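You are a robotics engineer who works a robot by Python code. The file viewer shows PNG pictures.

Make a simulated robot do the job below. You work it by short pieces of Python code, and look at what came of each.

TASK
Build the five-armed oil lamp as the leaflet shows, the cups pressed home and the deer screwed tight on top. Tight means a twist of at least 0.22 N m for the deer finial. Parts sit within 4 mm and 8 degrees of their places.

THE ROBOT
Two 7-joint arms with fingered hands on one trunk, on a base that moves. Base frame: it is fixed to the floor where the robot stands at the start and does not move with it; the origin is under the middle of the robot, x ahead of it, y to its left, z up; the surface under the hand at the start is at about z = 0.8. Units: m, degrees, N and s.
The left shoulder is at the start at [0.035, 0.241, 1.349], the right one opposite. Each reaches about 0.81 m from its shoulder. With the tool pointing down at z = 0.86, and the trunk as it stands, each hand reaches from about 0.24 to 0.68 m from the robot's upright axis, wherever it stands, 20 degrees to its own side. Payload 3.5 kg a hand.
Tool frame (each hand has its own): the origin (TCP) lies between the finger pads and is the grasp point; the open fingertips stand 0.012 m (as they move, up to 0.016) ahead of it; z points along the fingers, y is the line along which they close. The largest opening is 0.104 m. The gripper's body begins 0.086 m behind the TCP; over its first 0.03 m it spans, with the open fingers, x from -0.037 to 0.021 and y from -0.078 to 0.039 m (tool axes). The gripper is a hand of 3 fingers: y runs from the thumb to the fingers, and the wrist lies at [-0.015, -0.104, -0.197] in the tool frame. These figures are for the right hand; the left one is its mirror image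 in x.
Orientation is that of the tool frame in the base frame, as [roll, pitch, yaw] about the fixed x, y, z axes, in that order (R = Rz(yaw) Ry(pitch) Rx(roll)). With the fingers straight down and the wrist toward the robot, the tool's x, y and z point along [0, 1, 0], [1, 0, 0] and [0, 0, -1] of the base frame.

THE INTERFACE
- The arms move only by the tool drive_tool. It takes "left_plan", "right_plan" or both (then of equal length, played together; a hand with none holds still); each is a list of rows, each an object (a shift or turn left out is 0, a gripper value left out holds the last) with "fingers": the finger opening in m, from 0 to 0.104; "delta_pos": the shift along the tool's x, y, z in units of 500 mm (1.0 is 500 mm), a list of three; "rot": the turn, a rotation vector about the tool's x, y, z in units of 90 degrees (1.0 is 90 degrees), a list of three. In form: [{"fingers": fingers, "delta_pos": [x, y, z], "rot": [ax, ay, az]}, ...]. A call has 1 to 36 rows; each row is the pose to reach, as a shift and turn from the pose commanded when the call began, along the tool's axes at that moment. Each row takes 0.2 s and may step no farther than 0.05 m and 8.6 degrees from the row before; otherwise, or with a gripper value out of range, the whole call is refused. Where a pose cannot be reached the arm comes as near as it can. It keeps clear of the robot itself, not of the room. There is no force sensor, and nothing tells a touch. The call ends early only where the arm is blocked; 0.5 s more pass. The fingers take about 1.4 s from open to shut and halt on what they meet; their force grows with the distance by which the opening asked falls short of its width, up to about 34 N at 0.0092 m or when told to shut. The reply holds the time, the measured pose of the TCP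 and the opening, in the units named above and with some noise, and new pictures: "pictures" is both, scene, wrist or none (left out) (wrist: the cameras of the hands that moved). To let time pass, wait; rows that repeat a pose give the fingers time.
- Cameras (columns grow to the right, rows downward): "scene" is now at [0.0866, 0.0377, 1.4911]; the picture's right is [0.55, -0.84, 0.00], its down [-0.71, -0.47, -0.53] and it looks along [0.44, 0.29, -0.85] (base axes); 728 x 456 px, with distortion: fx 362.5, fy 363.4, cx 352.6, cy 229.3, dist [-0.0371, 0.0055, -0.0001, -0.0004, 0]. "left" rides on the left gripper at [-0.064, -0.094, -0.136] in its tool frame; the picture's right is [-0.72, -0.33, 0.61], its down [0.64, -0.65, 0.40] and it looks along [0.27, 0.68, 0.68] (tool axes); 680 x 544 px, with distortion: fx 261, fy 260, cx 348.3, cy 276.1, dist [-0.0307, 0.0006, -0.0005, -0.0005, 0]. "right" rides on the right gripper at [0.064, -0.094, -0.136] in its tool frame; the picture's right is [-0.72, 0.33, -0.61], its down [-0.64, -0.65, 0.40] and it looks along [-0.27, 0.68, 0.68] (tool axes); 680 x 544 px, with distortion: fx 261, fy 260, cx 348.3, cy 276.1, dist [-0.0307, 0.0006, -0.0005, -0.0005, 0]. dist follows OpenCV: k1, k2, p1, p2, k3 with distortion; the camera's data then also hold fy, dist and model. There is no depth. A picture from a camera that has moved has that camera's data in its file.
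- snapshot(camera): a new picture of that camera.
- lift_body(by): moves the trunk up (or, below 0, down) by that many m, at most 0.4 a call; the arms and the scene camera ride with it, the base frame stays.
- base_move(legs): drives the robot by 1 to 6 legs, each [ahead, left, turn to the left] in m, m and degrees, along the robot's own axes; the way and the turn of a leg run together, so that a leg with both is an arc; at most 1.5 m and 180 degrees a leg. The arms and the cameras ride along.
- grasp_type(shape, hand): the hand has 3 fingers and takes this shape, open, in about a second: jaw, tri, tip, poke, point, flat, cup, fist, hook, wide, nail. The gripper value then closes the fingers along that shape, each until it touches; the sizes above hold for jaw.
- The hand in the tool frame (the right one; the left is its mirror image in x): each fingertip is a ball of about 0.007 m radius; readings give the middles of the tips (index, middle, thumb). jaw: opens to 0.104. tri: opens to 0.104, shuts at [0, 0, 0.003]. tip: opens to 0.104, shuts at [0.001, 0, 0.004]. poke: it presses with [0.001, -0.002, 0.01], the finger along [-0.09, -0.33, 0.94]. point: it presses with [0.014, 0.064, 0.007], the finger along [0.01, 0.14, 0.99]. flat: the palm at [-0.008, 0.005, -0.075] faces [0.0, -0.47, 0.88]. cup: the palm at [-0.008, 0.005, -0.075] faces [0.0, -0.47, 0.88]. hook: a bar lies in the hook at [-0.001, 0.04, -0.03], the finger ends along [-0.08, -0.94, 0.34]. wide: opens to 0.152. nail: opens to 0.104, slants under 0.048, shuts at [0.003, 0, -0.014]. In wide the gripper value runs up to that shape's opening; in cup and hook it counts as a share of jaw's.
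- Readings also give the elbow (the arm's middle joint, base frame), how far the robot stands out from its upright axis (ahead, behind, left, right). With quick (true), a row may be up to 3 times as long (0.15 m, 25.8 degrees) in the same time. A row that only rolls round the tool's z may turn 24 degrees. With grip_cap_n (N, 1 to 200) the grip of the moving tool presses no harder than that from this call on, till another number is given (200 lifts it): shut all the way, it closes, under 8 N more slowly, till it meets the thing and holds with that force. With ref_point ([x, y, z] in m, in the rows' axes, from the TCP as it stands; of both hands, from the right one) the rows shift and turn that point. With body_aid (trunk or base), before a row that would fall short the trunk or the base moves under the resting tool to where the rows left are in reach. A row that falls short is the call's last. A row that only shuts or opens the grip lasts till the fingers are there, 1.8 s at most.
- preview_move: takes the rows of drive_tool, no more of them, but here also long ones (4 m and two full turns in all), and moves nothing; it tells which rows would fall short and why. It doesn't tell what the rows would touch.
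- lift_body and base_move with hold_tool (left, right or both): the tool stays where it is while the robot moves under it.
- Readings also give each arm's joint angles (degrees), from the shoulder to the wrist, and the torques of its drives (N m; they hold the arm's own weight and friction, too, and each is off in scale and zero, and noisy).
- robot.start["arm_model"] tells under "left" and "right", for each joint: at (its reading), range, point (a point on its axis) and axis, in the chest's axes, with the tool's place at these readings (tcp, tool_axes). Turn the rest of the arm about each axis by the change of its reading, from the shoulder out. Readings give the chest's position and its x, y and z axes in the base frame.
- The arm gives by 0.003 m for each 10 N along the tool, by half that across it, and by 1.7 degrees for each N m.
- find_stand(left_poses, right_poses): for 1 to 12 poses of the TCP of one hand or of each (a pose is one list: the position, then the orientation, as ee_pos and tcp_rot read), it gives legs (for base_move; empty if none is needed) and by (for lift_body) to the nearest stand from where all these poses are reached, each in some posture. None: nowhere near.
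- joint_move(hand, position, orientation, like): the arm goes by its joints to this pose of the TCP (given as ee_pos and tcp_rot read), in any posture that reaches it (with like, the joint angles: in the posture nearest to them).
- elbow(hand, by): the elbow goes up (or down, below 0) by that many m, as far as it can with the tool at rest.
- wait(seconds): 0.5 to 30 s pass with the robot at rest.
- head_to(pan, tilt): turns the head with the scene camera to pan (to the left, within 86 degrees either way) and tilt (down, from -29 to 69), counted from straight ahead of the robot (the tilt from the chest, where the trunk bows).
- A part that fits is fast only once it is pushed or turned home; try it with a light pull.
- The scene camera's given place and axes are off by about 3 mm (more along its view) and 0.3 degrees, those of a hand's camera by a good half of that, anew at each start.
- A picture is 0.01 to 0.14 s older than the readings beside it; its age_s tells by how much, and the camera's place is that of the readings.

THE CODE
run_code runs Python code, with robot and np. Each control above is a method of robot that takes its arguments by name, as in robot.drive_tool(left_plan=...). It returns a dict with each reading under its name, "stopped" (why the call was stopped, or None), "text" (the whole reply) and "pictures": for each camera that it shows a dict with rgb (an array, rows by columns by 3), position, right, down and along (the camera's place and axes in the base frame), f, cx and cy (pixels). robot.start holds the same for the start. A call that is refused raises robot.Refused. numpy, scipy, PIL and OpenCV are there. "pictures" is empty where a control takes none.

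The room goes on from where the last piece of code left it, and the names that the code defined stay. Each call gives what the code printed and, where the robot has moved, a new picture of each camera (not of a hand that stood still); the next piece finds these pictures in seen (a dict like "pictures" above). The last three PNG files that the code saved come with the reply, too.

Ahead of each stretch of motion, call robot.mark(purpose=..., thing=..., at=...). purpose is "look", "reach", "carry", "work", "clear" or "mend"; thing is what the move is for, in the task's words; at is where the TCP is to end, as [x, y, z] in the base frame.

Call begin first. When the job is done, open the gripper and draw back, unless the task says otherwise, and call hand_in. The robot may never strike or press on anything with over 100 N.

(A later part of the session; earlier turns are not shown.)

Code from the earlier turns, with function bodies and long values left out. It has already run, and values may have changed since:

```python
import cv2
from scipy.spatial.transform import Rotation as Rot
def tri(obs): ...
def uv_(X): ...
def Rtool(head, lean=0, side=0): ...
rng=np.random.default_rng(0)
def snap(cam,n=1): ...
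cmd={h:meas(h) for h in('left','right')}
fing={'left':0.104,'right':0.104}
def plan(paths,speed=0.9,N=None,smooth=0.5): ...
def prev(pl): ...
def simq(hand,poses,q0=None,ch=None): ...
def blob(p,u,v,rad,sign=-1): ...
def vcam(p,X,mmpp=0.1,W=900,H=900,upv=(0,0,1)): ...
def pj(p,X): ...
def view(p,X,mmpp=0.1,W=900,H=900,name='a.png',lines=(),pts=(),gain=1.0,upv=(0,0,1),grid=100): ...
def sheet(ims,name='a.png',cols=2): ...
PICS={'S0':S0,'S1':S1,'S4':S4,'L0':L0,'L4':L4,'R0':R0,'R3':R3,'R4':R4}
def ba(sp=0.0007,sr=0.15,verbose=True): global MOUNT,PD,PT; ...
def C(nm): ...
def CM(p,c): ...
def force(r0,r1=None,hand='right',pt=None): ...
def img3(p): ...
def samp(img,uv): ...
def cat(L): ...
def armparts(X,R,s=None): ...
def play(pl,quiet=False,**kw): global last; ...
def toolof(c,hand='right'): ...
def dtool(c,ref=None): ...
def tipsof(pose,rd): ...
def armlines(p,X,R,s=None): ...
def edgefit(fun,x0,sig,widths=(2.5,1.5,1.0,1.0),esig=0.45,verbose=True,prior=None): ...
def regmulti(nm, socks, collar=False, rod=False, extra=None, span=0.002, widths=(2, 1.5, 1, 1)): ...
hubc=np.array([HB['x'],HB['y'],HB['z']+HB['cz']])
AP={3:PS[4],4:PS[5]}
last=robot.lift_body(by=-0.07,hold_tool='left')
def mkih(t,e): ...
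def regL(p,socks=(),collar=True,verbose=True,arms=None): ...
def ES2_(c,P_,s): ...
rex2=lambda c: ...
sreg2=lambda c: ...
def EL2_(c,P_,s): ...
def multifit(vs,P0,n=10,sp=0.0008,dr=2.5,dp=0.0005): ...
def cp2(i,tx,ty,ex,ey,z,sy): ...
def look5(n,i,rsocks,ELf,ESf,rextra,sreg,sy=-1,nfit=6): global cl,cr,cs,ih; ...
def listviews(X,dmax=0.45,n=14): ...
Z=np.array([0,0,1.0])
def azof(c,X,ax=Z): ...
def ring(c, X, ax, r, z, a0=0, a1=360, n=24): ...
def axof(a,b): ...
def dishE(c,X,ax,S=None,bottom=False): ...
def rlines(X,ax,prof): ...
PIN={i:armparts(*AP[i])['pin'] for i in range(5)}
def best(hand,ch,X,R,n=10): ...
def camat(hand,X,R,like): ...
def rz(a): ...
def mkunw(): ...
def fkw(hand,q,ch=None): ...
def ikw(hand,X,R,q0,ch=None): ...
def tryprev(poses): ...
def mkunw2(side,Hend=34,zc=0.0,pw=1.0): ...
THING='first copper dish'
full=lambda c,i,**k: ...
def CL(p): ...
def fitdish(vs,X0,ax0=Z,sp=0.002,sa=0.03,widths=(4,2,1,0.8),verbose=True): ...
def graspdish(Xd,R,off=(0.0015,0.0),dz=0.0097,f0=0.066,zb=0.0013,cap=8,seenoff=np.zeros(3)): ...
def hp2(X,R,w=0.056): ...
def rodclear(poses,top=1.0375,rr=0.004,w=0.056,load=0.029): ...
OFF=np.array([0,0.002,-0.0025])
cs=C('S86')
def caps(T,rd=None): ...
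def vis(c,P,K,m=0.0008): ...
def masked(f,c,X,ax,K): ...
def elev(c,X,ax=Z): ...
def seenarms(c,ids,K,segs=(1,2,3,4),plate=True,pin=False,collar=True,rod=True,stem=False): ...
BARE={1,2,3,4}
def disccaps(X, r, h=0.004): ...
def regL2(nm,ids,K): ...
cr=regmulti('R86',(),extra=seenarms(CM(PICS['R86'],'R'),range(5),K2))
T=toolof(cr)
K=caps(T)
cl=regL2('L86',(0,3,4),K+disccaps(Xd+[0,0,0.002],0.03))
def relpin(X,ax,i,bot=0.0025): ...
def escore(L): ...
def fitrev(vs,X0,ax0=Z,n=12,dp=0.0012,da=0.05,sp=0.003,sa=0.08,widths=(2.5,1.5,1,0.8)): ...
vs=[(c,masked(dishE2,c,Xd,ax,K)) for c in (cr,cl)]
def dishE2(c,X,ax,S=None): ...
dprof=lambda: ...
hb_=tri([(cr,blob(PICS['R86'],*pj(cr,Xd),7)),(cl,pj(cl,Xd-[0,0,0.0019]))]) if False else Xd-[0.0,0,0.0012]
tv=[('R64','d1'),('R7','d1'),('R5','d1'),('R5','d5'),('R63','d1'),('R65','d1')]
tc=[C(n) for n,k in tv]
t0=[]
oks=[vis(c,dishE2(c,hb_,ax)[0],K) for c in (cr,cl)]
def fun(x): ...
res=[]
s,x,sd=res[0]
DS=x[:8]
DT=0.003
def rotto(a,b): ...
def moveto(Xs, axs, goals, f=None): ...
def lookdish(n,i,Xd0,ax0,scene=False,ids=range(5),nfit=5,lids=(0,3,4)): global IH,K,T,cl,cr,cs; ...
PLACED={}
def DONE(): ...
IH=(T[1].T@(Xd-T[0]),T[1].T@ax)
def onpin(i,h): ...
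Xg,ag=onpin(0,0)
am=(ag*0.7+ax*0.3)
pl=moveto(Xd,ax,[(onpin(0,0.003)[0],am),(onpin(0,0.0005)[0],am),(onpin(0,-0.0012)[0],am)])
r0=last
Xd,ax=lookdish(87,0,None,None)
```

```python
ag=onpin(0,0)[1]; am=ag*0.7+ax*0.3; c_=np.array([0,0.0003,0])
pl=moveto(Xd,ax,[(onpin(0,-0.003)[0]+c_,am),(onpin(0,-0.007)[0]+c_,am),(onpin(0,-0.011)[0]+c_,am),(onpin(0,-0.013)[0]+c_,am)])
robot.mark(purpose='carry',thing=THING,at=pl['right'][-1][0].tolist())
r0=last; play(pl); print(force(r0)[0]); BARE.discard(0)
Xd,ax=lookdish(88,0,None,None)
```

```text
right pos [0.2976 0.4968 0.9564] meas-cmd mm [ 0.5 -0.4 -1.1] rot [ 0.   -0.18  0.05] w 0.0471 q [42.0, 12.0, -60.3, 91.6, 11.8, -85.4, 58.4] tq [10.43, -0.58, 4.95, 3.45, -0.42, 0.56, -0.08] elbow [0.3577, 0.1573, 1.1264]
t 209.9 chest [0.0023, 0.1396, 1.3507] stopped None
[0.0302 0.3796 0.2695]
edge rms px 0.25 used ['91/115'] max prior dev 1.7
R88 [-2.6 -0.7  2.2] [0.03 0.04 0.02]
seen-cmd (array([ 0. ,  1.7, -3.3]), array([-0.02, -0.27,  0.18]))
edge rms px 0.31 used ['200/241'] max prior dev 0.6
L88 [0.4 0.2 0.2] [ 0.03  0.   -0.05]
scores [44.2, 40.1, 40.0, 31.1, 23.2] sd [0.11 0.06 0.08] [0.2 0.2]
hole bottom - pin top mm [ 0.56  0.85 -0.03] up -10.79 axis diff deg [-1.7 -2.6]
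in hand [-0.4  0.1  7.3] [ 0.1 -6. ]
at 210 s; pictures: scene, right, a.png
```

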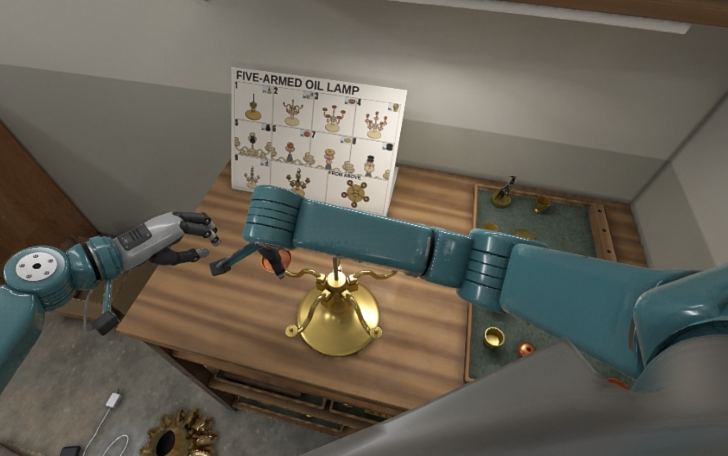

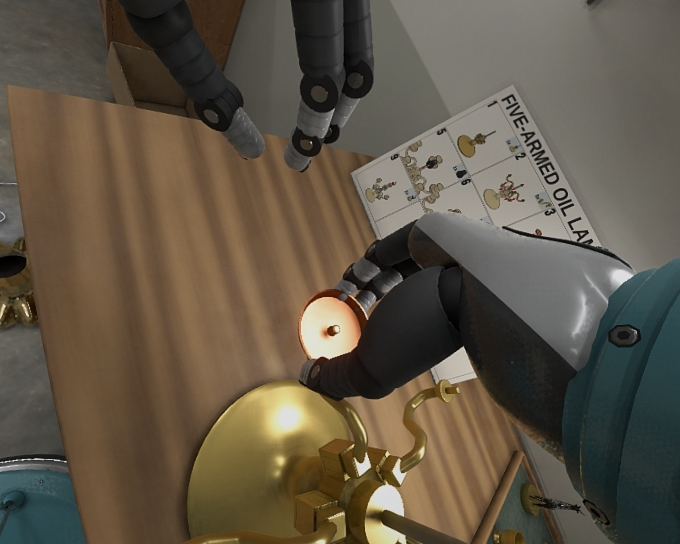

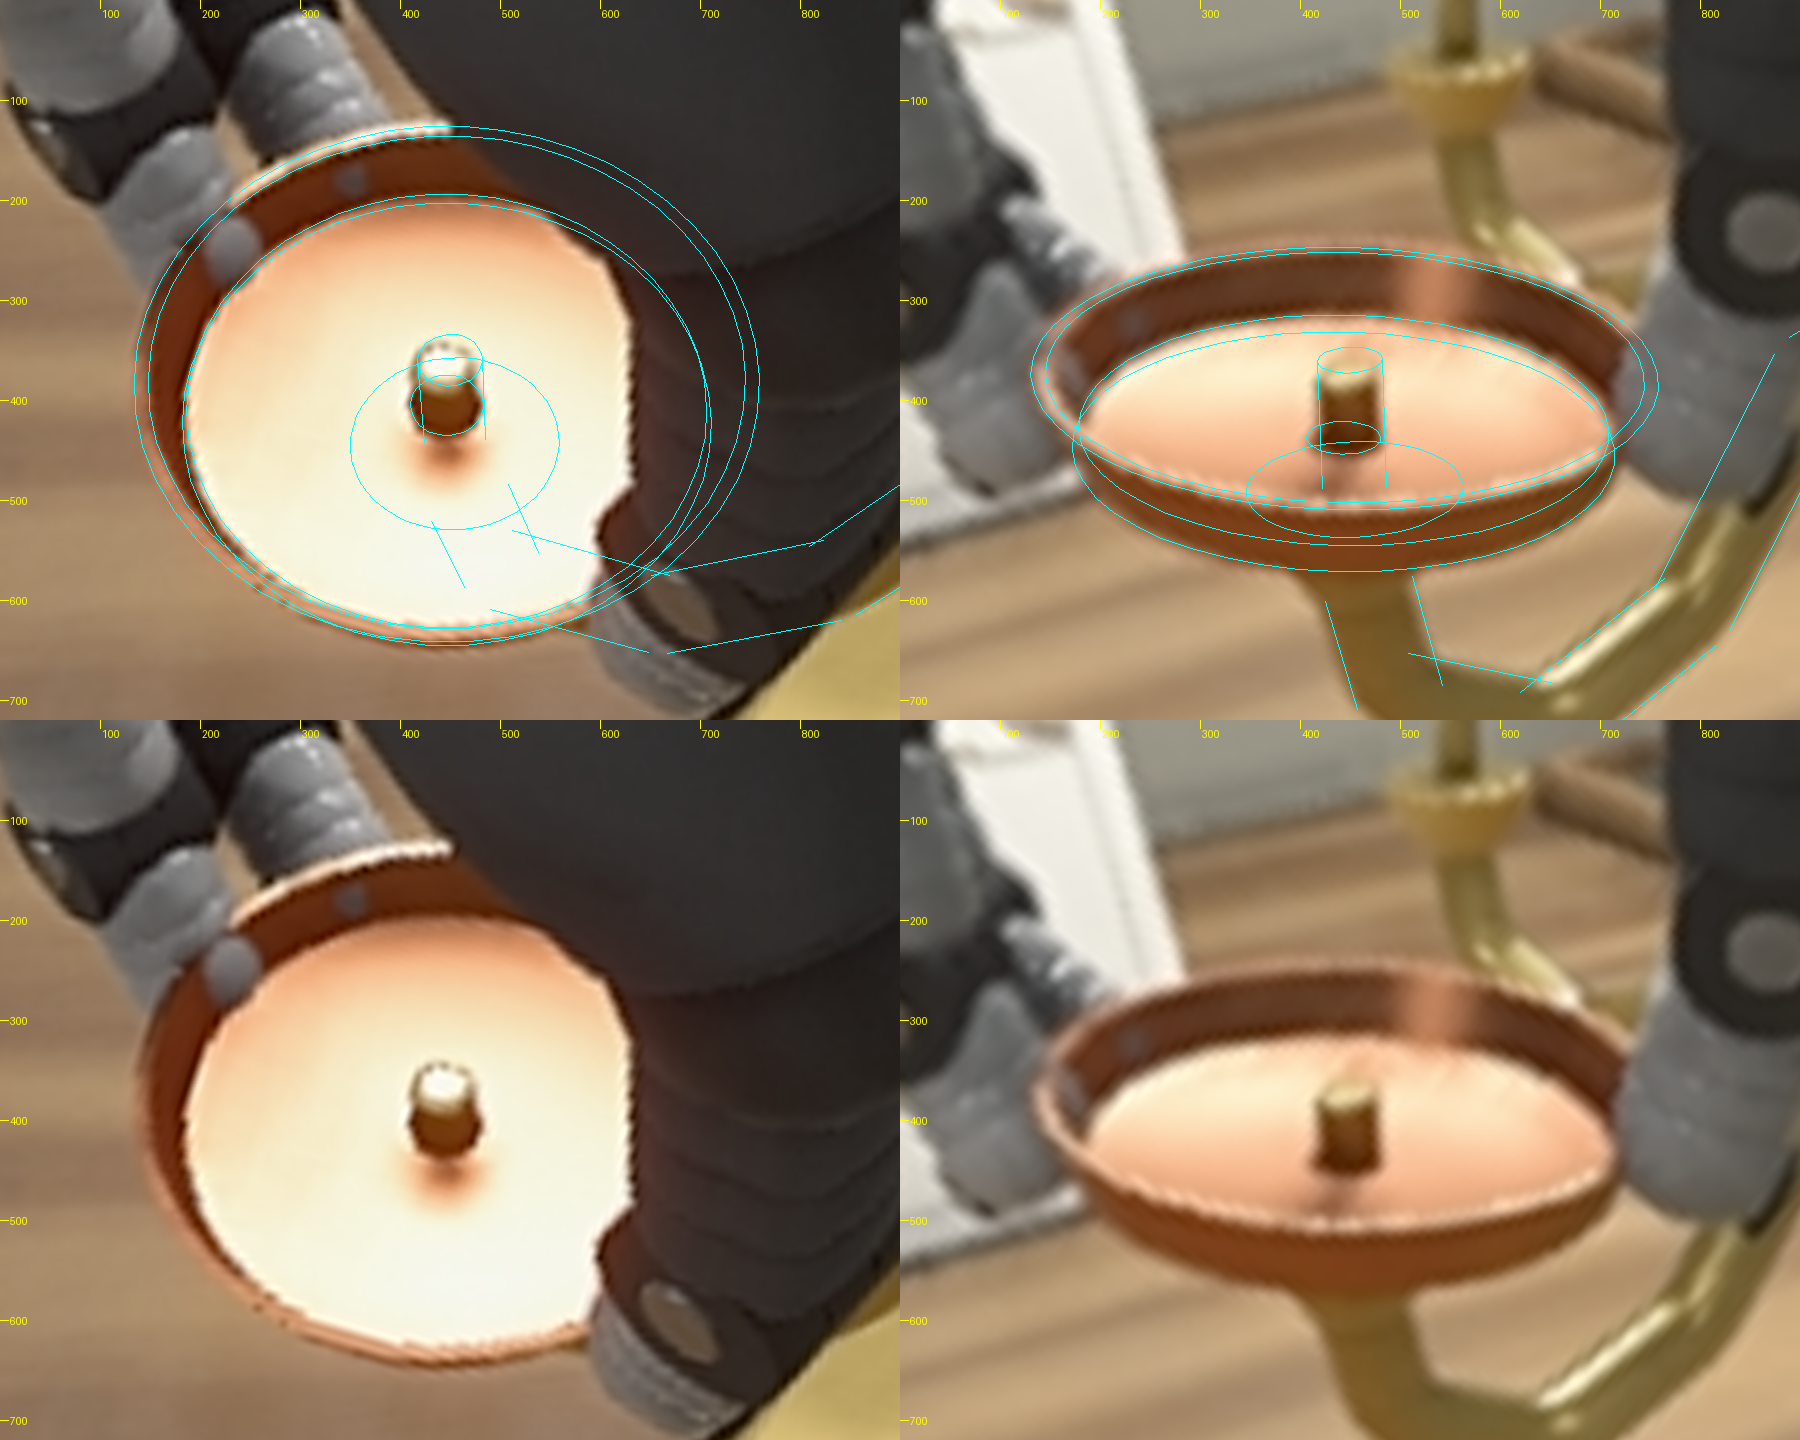

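```python
def letgo(w=0.068):
    X,R=cmd['right']; robot.mark(purpose='clear',thing=THING,at=(X+[0,0,0.05]).tolist())
    play({'right':[(X,R,w)]},quiet=True); print('width',last['right_width'])
X,R=cmd['right']; Xh=PT['d1']+[0,0,0.042]; Hd=28
w=[(X+[0.003,0.002,0.045],R,0.068),(np.array([0.37,0.505,1.025]),Rtool(52)),(np.array([0.465,0.42,1.03]),Rtool(46)),(np.array([0.545,0.25,1.01]),Rtool(38)),(Xh+[-0.012,0.025,0.075],Rtool(Hd+2)),(Xh,Rtool(Hd),0.072)]
pl=plan({'right':w},speed=0.9); r=prev(pl); print(rodclear(pl['right'],w=0.07)); assert 'every row' in r['text']
letgo(); THING='second copper dish'; robot.mark(purpose='reach',thing=THING,at=Xh.tolist())
pl=plan({'right':w},speed=0.9); play(pl)
PICS['R89']=snap('right',5); PICS['L89']=snap('left',6); PICS['S89']=snap('scene',6)
cr=C('R89'); K=caps(toolof(cr)); Xd,ax=fitrev([(cr,masked(dishE2,cr,PT['d1'],Z,K))],PT['d1'],n=4,da=0,sa=0.003); print(Xd,(Xd-PT['d1'])*1000,dtool(cr))
def checkdish(n,i,scene=True):
    global cl,cs
    a=armparts(*AP[i]); X=a['plate']+a['ax']*0.004; K2=disccaps(X+[0,0,0.002],0.03)+DONE()
    cl=regL2('L%d'%n,(0,1,3,4),K2); cs=regmulti('S%d'%n,(),extra=seenarms(CM(PICS['S%d'%n],'S'),range(5),K2,rod=False),span=0.0015)
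    Kp=[(a['plate'],a['pin'],0.003),(hubc,PT['rod'],0.004)]+DONE()
    X,ax=fitrev([(c,masked(dishE2,c,X,a['ax'],Kp)) for c in(cl,cs)],X,a['ax'],n=6,dp=0.0008,da=0.03); relpin(X,ax,i,DT)
    DP[i]=(X,ax); PLACED[i]=disccaps(X+[0,0,0.002],0.03)
    return [view(c,PIN[i],0.1,900,720,None,gain=1.2,lines=armlines(c,*AP[i])+rlines(X,ax,dprof()))['im'] for c in(cl,cs)]
DP={}
ims=checkdish(89,0)
sheet([view(cr,Xd,0.12,900,720,None,gain=1.3,lines=rlines(Xd,ax,dprof()))['im']]+ims+[view(cl,PIN[0],0.1,900,720,None,gain=1.2)['im']],'a.png',2)
```

```text
18 rows; every row is in reach
right fingertips at the last pose, as now bent (base frame): [[0.667, 0.081, 0.85], [0.676, 0.065, 0.85], [0.615, 0.045, 0.851]]
0.057453655601317835
width 0.069
right pos [0.6431 0.0605 0.8529] meas-cmd mm [-1.7 -0.3 -2.7] rot [-0.01  0.22  0.  ] w 0.0729 q [-7.2, 78.2, -40.2, 87.5, 8.6, -21.6, 93.8] tq [3.06, 12.84, 5.59, 0.21, -0.2, 0.18, -0.04] elbow [0.4524, -0.1456, 1.2678]
t 215.2 chest [0.0026, 0.1385, 1.3495] stopped None
scores [36.7, 36.7, 36.6, 36.5] sd [0.28 0.06 0.4 ] [0.2 0.2]
[0.6451 0.0597 0.8131] [ 0.2836 -1.0378 -0.5125] (array([-1.2, -0.2, -2.4]), array([0.01, 0.29, 0.08]))
edge rms px 0.28 used ['270/321'] max prior dev 0.4
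L89 [0.2 0.  0.2] [-0.02  0.   -0.02]
edge rms px 0.28 used ['314/342'] max prior dev 1.1
S89 [-0.8 -0.8 -1.6] [-0.01  0.06 -0.  ]
scores [42.9, 42.9, 42.9, 42.8, 42.8, 42.8] sd [0.15 0.1  0.09] [0.2 0.2]
hole bottom - pin top mm [ 0.48  0.37 -0.01] up -11.19 axis diff deg [-0.1 -0. ]
at 215 s; pictures: scene, right, a.png
```

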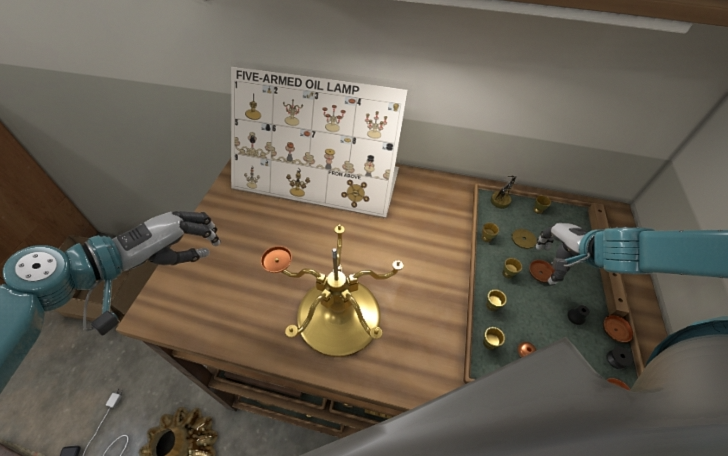

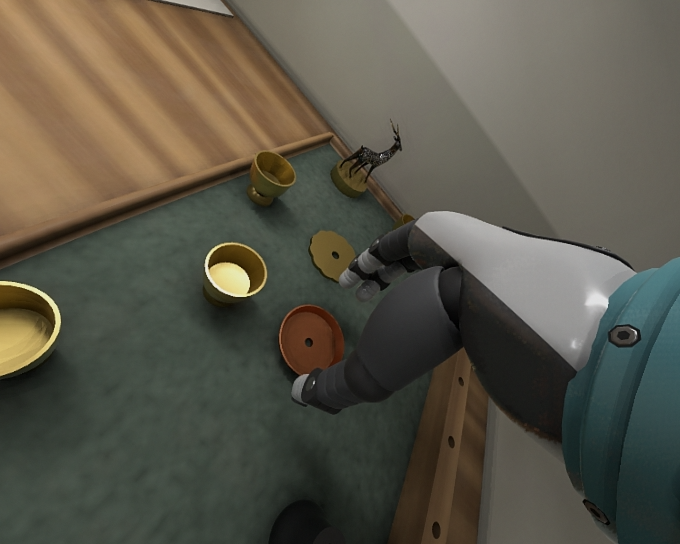

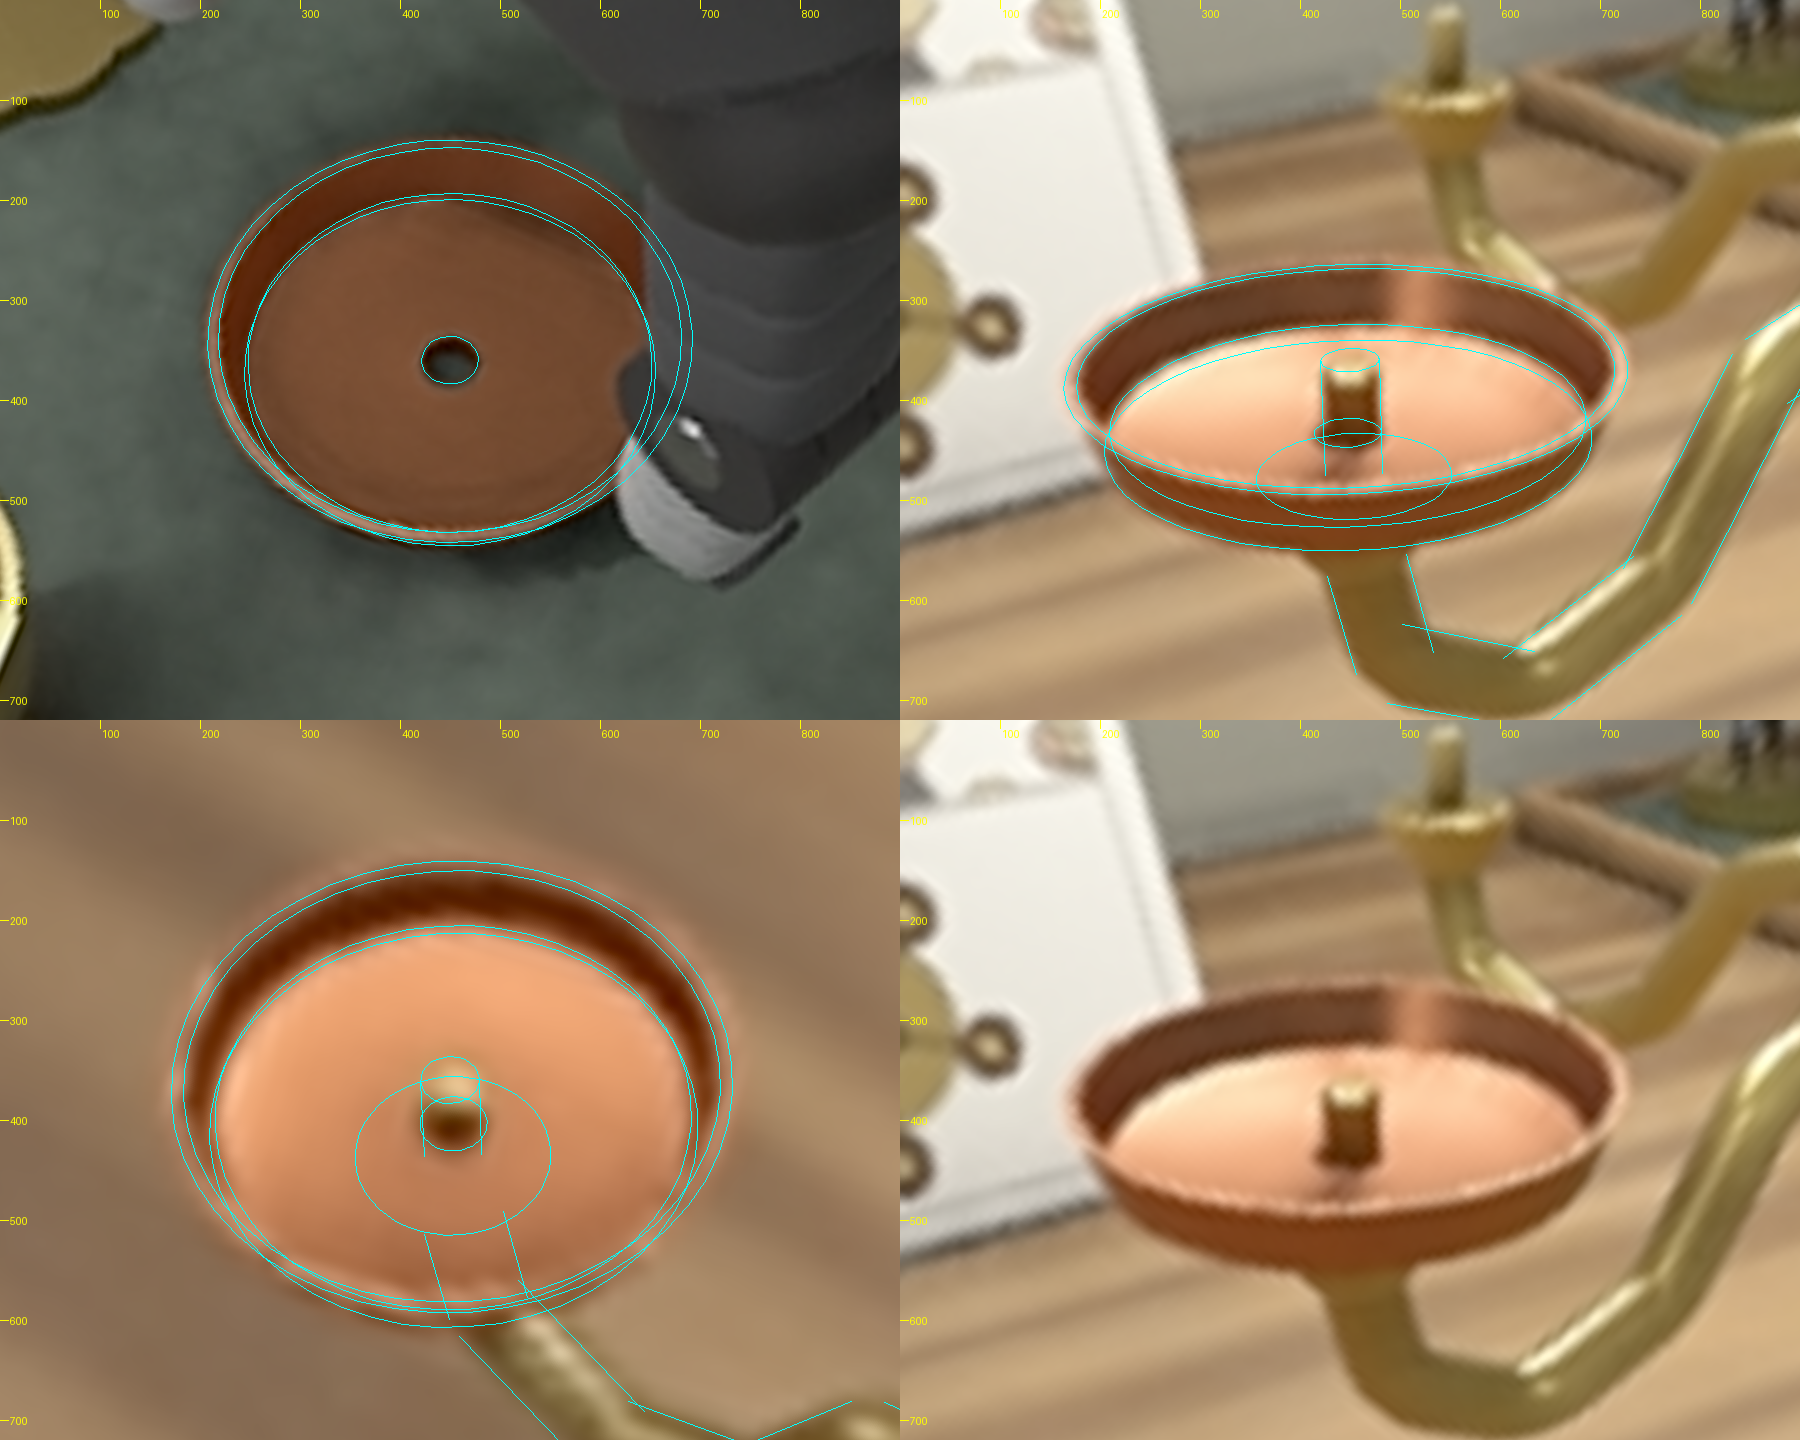

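```python
DT=0.0045
def gotopin(i,H,via,speed=0.8,hov=0.006,off=None):
    Rp=Rtool(H); off=OFF if off is None else off
    Xp=PIN[i]+[0,0,DT+hov]-Rp@IH[0]-off; X,R=cmd['right']
    w=[(X+[0,0,0.05],R)]+via+[(Xp+[0.003,-0.004,0.03],Rp),(Xp,Rp)]
    pl=plan({'right':w},speed=speed); r=prev(pl); rc=rodclear(pl['right']); print('rod clear %.3f'%rc,'elbow v %.2f'%min(uv_(q[2])[1] for q in simq('right',pl['right']))); assert 'every row' in r['text'] and rc>0.015
    robot.mark(purpose='carry',thing=THING,at=Xp.tolist()); play(pl); print(last['right_fingertips'])
graspdish(Xd,Rtool(28),dz=0.0088,cap=6); assert 0.044<last['right_width']<0.056
IH=(np.array([-0.0013,-0.0005,0.0088]),np.array([0,-0.03,-1.0]))
X=cmd['right'][0]
gotopin(1,60,[(X+[-0.015,0.035,0.13],Rtool(32)),(np.array([0.52,0.29,1.01]),Rtool(48))])
Xd,ax=lookdish(90,1,None,None,scene=True,lids=(0,1,3,4))
```

```text
right pos [0.6433 0.0614 0.822 ] meas-cmd mm [-1.1  0.3 -1.2] rot [-0.09  0.18  0.  ] w 0.0445 q [-4.2, 71.5, -41.4, 80.4, 7.7, -19.6, 89.7] tq [3.78, 12.18, 5.38, -0.02, -0.1, 0.31, -0.07] elbow [0.4448, -0.1387, 1.237]
t 217.4 chest [0.0026, 0.1384, 1.3495] stopped None
[[0.006, 0.0277, 0.0044], [-0.0113, 0.0284, 0.0039], [0.0002, -0.0319, 0.0025]] [-0.8509 -1.2078  2.7155]
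17 rows; every row is in reach
right fingertips at the last pose, as now bent (base frame): [[0.43, 0.471, 0.971], [0.446, 0.465, 0.971], [0.406, 0.417, 0.972]]
rod clear 0.047 elbow v -0.29
right pos [0.4217 0.4453 0.9749] meas-cmd mm [-0.2  0.5 -2. ] rot [ 0.19  0.12 -0.  ] w 0.0419 q [37.1, 31.9, -48.5, 101.2, 21.7, -73.1, 43.8] tq [10.02, 2.58, 5.86, 3.34, -0.35, 0.79, -0.02] elbow [0.4215, 0.0683, 1.1367]
t 221.2 chest [0.0026, 0.1385, 1.3496] stopped None
[[0.006, 0.0277, 0.0044], [-0.0106, 0.0283, 0.004], [0.001, -0.0314, 0.0027]]
edge rms px 0.33 used ['125/153'] max prior dev 1.3
R90 [0.3 0.1 1. ] [-0.02 -0.    0.16]
seen-cmd (array([ 1.3,  2.4, -2.4]), array([0.14, 0.13, 0.02]))
edge rms px 0.29 used ['274/323'] max prior dev 0.6
L90 [0.1 0.1 0.2] [-0.04  0.05 -0.06]
edge rms px 0.26 used ['296/323'] max prior dev 0.8
S90 [-0.7 -1.2 -1.1] [-0.05  0.05 -0.02]
scores [23.0, 22.0, 21.9, 20.4, 19.5] sd [0.18 0.11 0.14] [0.3 0.5]
hole bottom - pin top mm [ 5.08  0.94 -0.22] up 5.82 axis diff deg [-6.   0.3]
in hand [-4.2  2.   9.3] [ 4.1 -0.7]
at 221 s; pictures: scene, right, a.png
```

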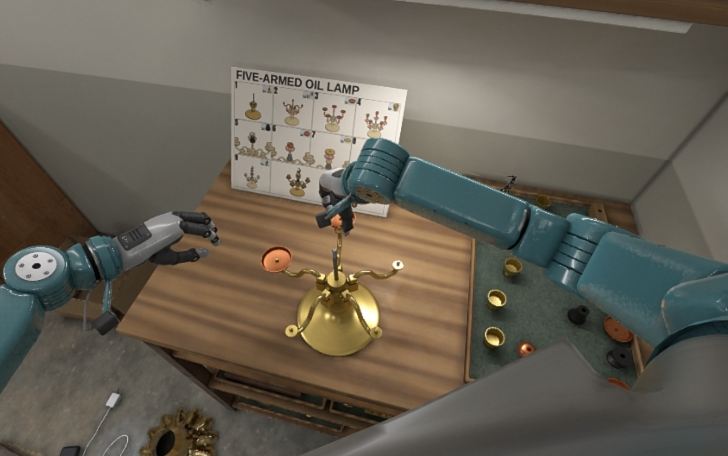

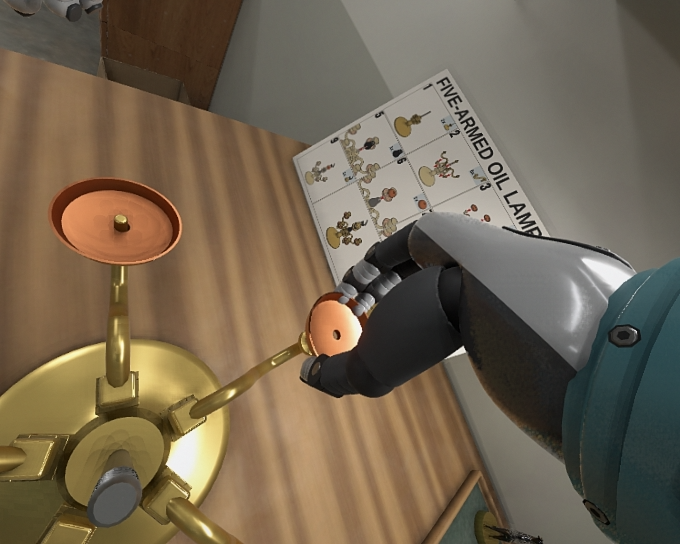

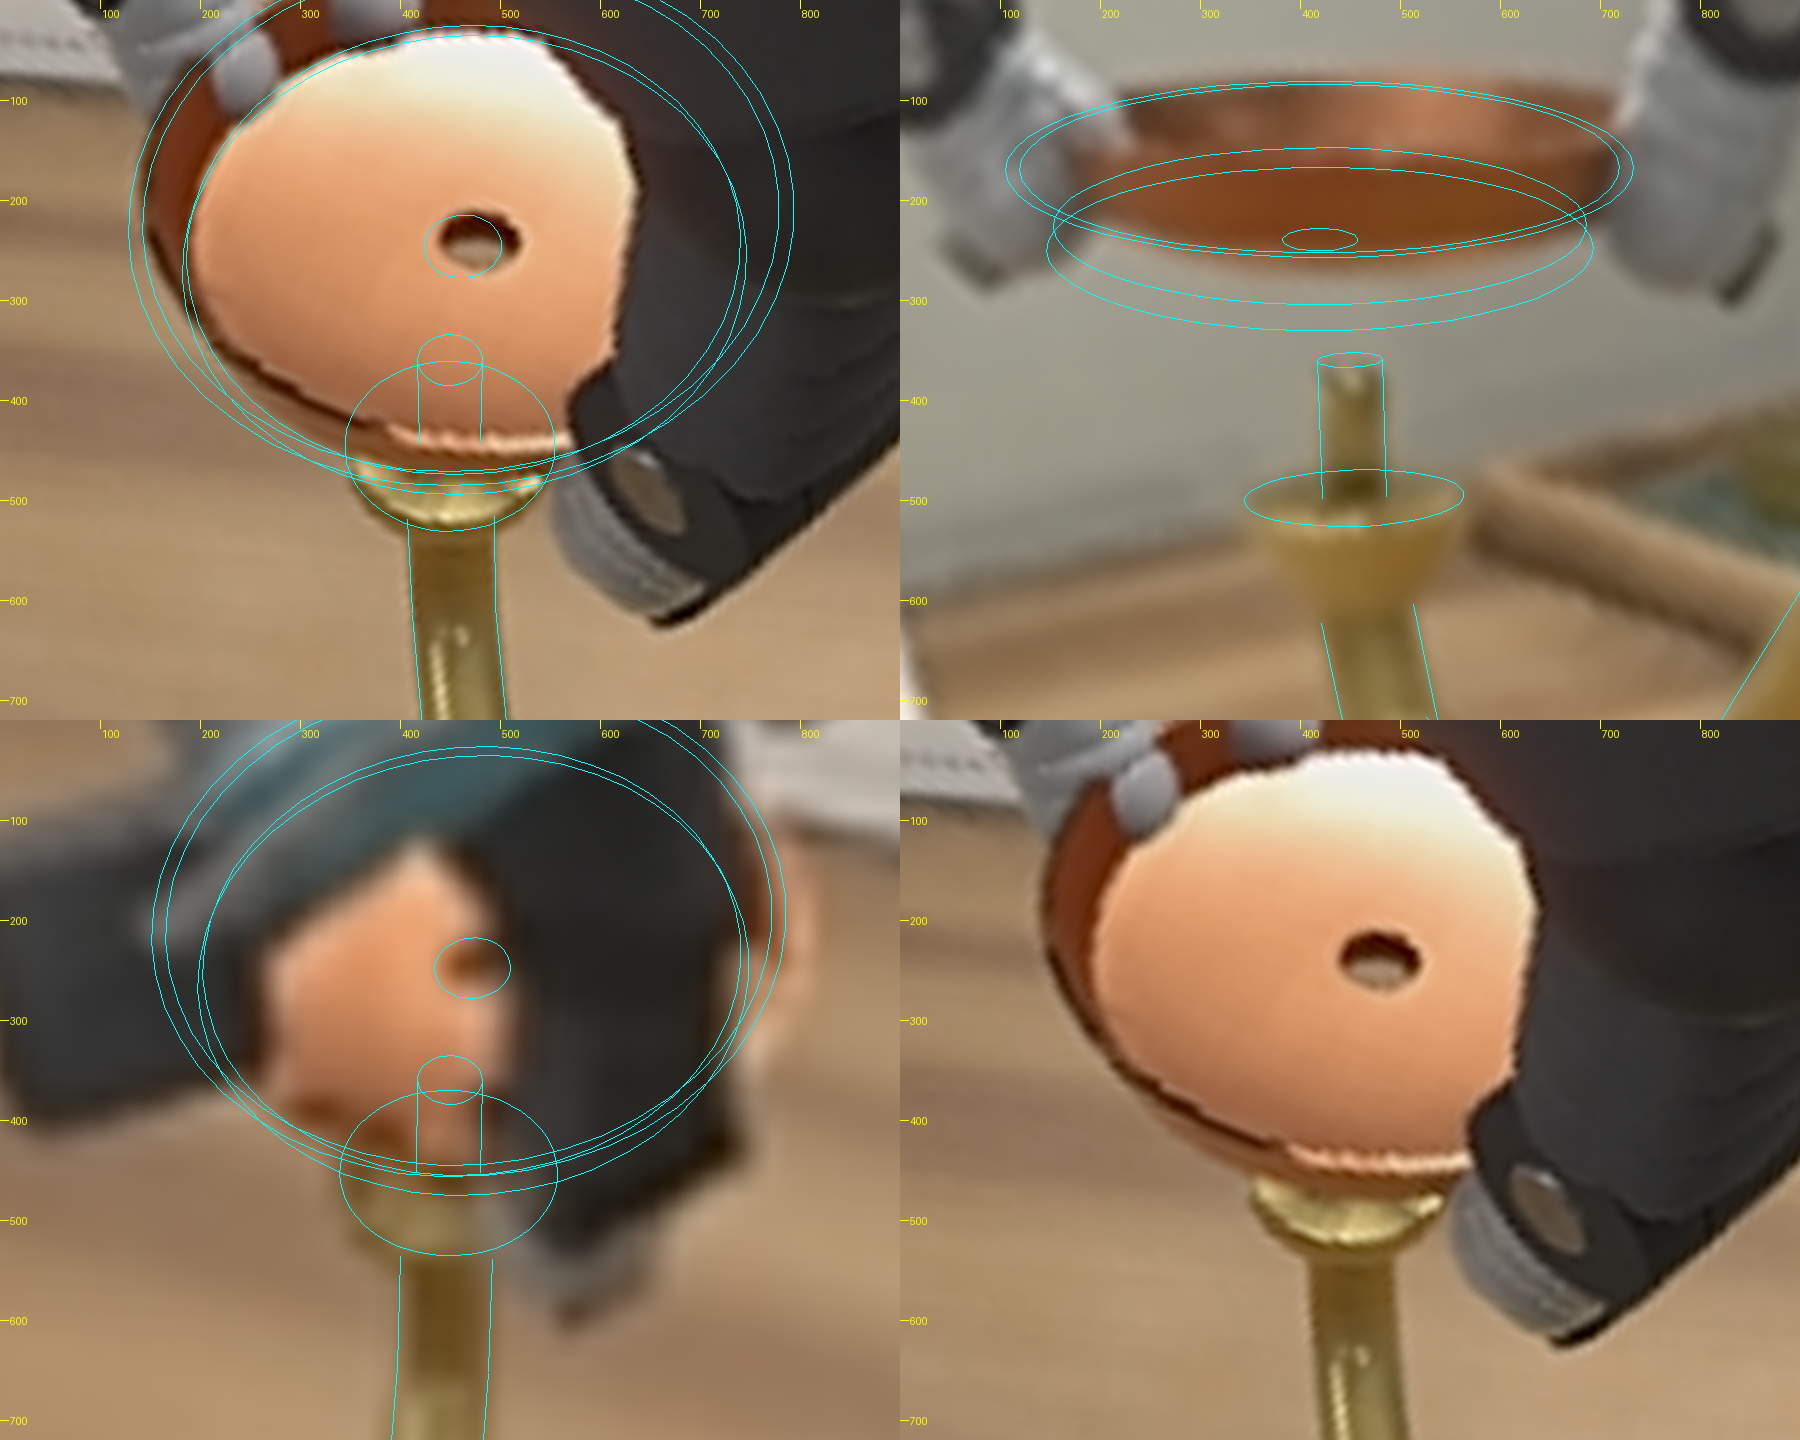

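```python
def dishE2(c,X,ax,S=None,el=None):
    S=DS if S is None else S; el=elev(c,X) if el is None else el
    if el>35: L=[ring(c,X,ax,S[3],S[4],n=48),ring(c,X,ax,S[0],0,n=16),ring(c,X,ax,S[1],S[7],75,285,30),ring(c,X,ax,S[2],S[4],60,300,30)]
    elif el>19: L=[ring(c,X,ax,S[3],S[4],-85,85,24),ring(c,X,ax,S[2],S[4],110,250,16),ring(c,X,ax,S[1],S[7],110,250,20),ring(c,X,ax,S[5],S[6],-65,65,20),ring(c,X,ax,S[0],0,n=16)]
    else: L=[ring(c,X,ax,S[3],S[4],-85,85,24),ring(c,X,ax,S[3],S[4],110,250,20)]
    return cat(L)
def maskd(c,X,ax,K):
    el=elev(c,X,ax); return masked(lambda c,X,ax:dishE2(c,X,ax,el=el),c,X,ax,K)
def fitheld(cams,X0,ax0,K,wide=True):
    # hole first (a dark blob in the hand camera), then tilt and depth by search
    cr=cams[0]; best=[]
    uv=pj(cr,X0); g=img3(cr).mean(2); v=view(cr,X0,0.25,100,100,None,grid=0)['rgb'].astype(float).mean(2)
    s=cv2.GaussianBlur(v,(0,0),30)-cv2.GaussianBlur(v,(0,0),7); yy,xx=np.mgrid[:100,:100]; s[np.hypot(xx-50,yy-50)>34]=-1e9; j,i=np.unravel_index(np.argmax(s),s.shape)
    vc=vcam(cr,X0,0.25,100,100,(0,0,1)); d=vc['along']+(i-vc['cx'])/vc['f']*vc['right']+(j+2-vc['cy'])/vc['f']*vc['down']; d/=np.linalg.norm(d); L0=np.linalg.norm(X0-cr['position'])
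    for dl in(-0.004,-0.002,0,0.002,0.004):
        for a in np.arange(-0.3,0.31,0.06):
            for b in np.arange(-0.3,0.31,0.06):
                X=cr['position']+d*(L0+dl); ax=axof(ax0[0]+a,ax0[1]+b)
                if not best: fs=[maskd(c,X0,ax0,K) for c in cams]
                best.append((escore([(c,*f(c,X,ax)) for c,f in zip(cams,fs)]),X,ax))
    best.sort(key=lambda t:-t[0]); res=[]
    for s,X,ax in best[:6]:
        vs=[(c,maskd(c,X,ax,K)) for c in cams]; a0=ax[:2]/ax[2]; fun=lambda x:[(c,*f(c,X+x[:3],axof(*(a0+x[3:])))) for c,f in vs]
        x,sd=edgefit(fun,np.zeros(5),[0.003]*3+[0.08]*2,widths=(2.5,1.5,1,0.8),verbose=False); res.append((escore(fun(x)),X+x[:3],axof(*(a0+x[3:]))))
    res.sort(key=lambda t:-t[0]); print('scores',[round(r[0],1) for r in res]); return res[0][1:]
X0=T[0]+T[1]@np.array([-0.003,0,0.007])
Xd,ax=fitheld([cr,cl],X0,Z,K+DONE())
relpin(Xd,ax,1,DT); IH=(T[1].T@(Xd-T[0]),T[1].T@ax); print('in hand',(IH[0]*1000).round(1),np.degrees(IH[1][:2]).round(1))
sheet([view(c,PIN[1]+[0,0,0.006],0.09,900,720,None,gain=1.2,lines=armlines(c,*AP[1])+rlines(Xd,ax,dprof()),pts=tipsof(T,last))['im'] for c in (cr,cl,cs)],'a.png',2)
```

```text
scores [42.6, 42.5, 42.3, 42.1, 41.4, 37.8]
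hole bottom - pin top mm [ 2.54 -1.25 -0.08] up 9.88 axis diff deg [ 2.1 -1.9]
in hand [-3.8 -0.9  5.1] [-4.   1.4]
at 221 s; pictures: a.png
```

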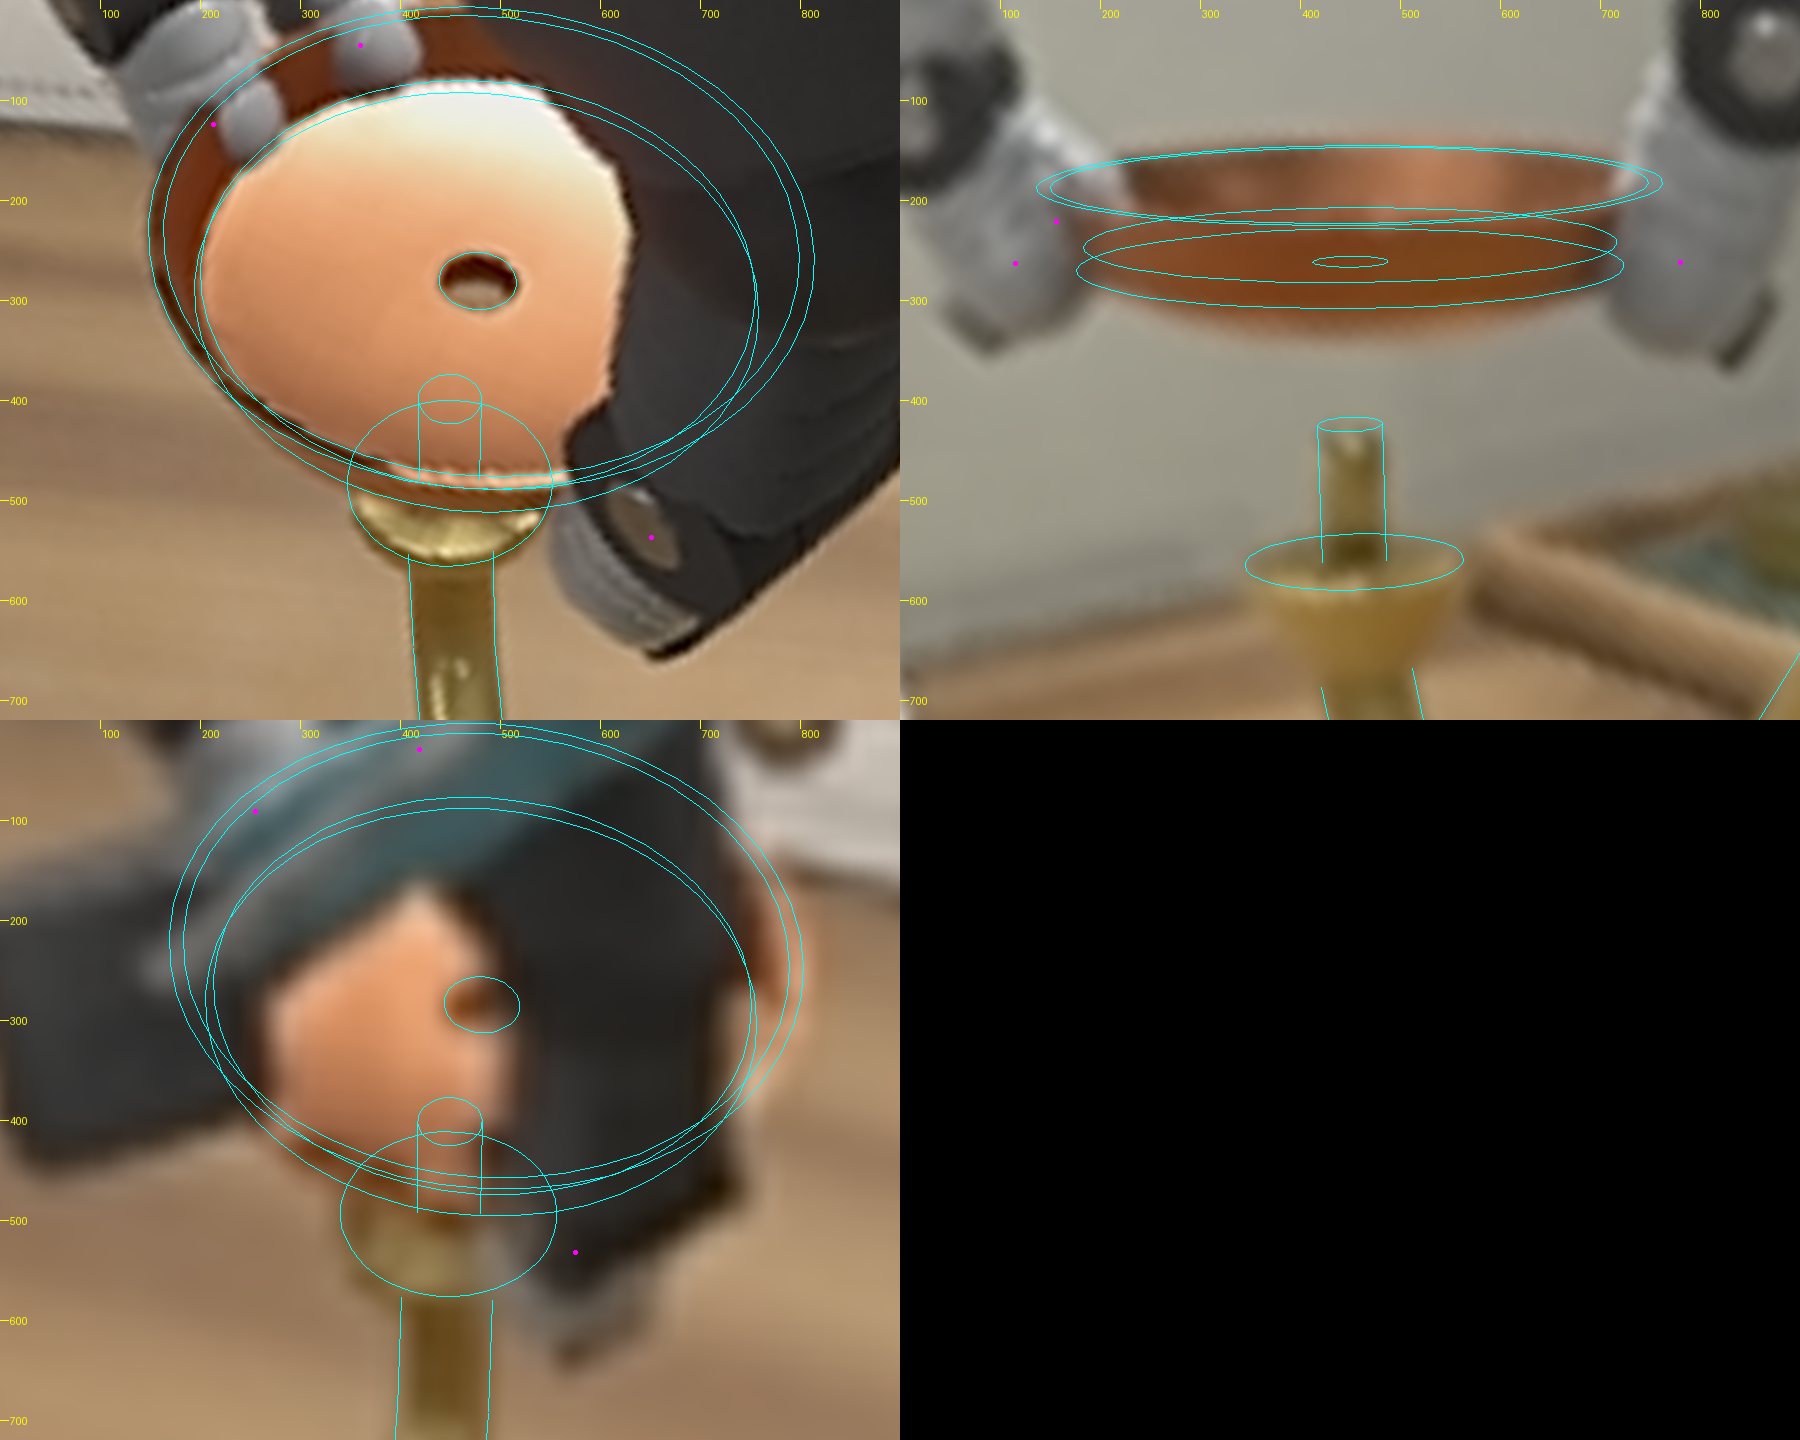

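```python
def lookdish(n,i,scene=False,ids=range(5),lids=(0,1,3,4),wide=False,left=True):
    global cr,cl,cs,T,K,IH
    PICS['R%d'%n]=snap('right',5); PICS['L%d'%n]=snap('left',6); PICS['S%d'%n]=snap('scene',6)
    cr=CM(PICS['R%d'%n],'R'); T=toolof(cr); K2=caps(T)+disccaps(T[0]+T[1]@IH[0]+[0,0,0.002],0.03)+DONE()
    cr=regmulti('R%d'%n,(),extra=seenarms(cr,ids,K2)); print('seen-cmd',dtool(cr)); T=toolof(cr); K=caps(T); X=T[0]+T[1]@IH[0]; ax=T[1]@IH[1]; ax=ax/np.linalg.norm(ax)
    K2=K+disccaps(X+[0,0,0.002],0.03)+DONE(); cl=regL2('L%d'%n,lids,K2); cams=[cr,cl] if left else [cr]
    cs=regmulti('S%d'%n,(),extra=seenarms(CM(PICS['S%d'%n],'S'),ids,K2,rod=False),span=0.0015)
    if scene: cams.append(cs)
    K3=K+DONE()+[(hubc,PT['rod'],0.004)]
    if wide: X,ax=fitheld(cams,X,ax,K3)
    else: X,ax=fitrev([(c,maskd(c,X,ax,K3)) for c in cams],X,ax,n=6,dp=0.0008,da=0.03)
    relpin(X,ax,i,DT); IH=(T[1].T@(X-T[0]),T[1].T@ax); print('in hand',(IH[0]*1000).round(1),np.degrees(IH[1][:2]).round(1))
    sheet([view(c,PIN[i]+[0,0,0.003],0.09,900,720,None,gain=1.2,lines=armlines(c,*AP[i])+rlines(X,ax,dprof()))['im'] for c in (cr,cl,cs)]+[view(cr,PIN[i]+[0,0,0.003],0.09,900,720,None,gain=1.2)['im']],'a.png',2)
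    return X,ax
def lower(i,X,ax,hs,k=0.7,bias=(0,0,0),purpose='carry'):
    ag=onpin(i,0)[1]; am=ag*k+ax*(1-k)
    pl=moveto(X,ax,[(onpin(i,h/1000)[0]+np.array(bias)/1000,am) for h in hs])
    robot.mark(purpose=purpose,thing=THING,at=pl['right'][-1][0].tolist())
    r0=last; play(pl); print('force',force(r0)[0])
lower(1,Xd,ax,(5,1.5,-0.5,-1.5))
Xd,ax=lookdish(91,1)
```

```text
right pos [0.4178 0.4455 0.9635] meas-cmd mm [-0.8 -0.6 -2. ] rot [0.07 0.22 0.01] w 0.042 q [37.1, 30.3, -50.1, 99.7, 19.1, -73.7, 44.0] tq [10.17, 2.15, 5.64, 3.11, -0.36, 0.73, -0.07] elbow [0.4181, 0.0767, 1.1343]
t 222.5 chest [0.0026, 0.1384, 1.3496] stopped None
force [-0.1747  0.07    0.445 ]
edge rms px 0.33 used ['105/149'] max prior dev 0.7
R91 [-0.1 -0.6  1. ] [-0.06 -0.03  0.03]
seen-cmd (array([ 0.3,  2.3, -2.7]), array([ 0.11,  0.09, -0.03]))
edge rms px 0.28 used ['260/311'] max prior dev 0.6
L91 [0.  0.1 0.2] [-0.04  0.06 -0.05]
edge rms px 0.27 used ['294/322'] max prior dev 0.8
S91 [-0.7 -1.2 -1.2] [-0.05  0.06 -0.01]
scores [42.7, 42.7, 42.6, 42.6, 42.5, 42.5] sd [0.14 0.1  0.13] [0.2 0.3]
hole bottom - pin top mm [-0.92 -0.3   0.04] up -1.60 axis diff deg [ 0.7 -0.2]
in hand [-4.1 -1.   4.9] [-3.9  1.8]
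at 223 s; pictures: scene, right, a.png
```

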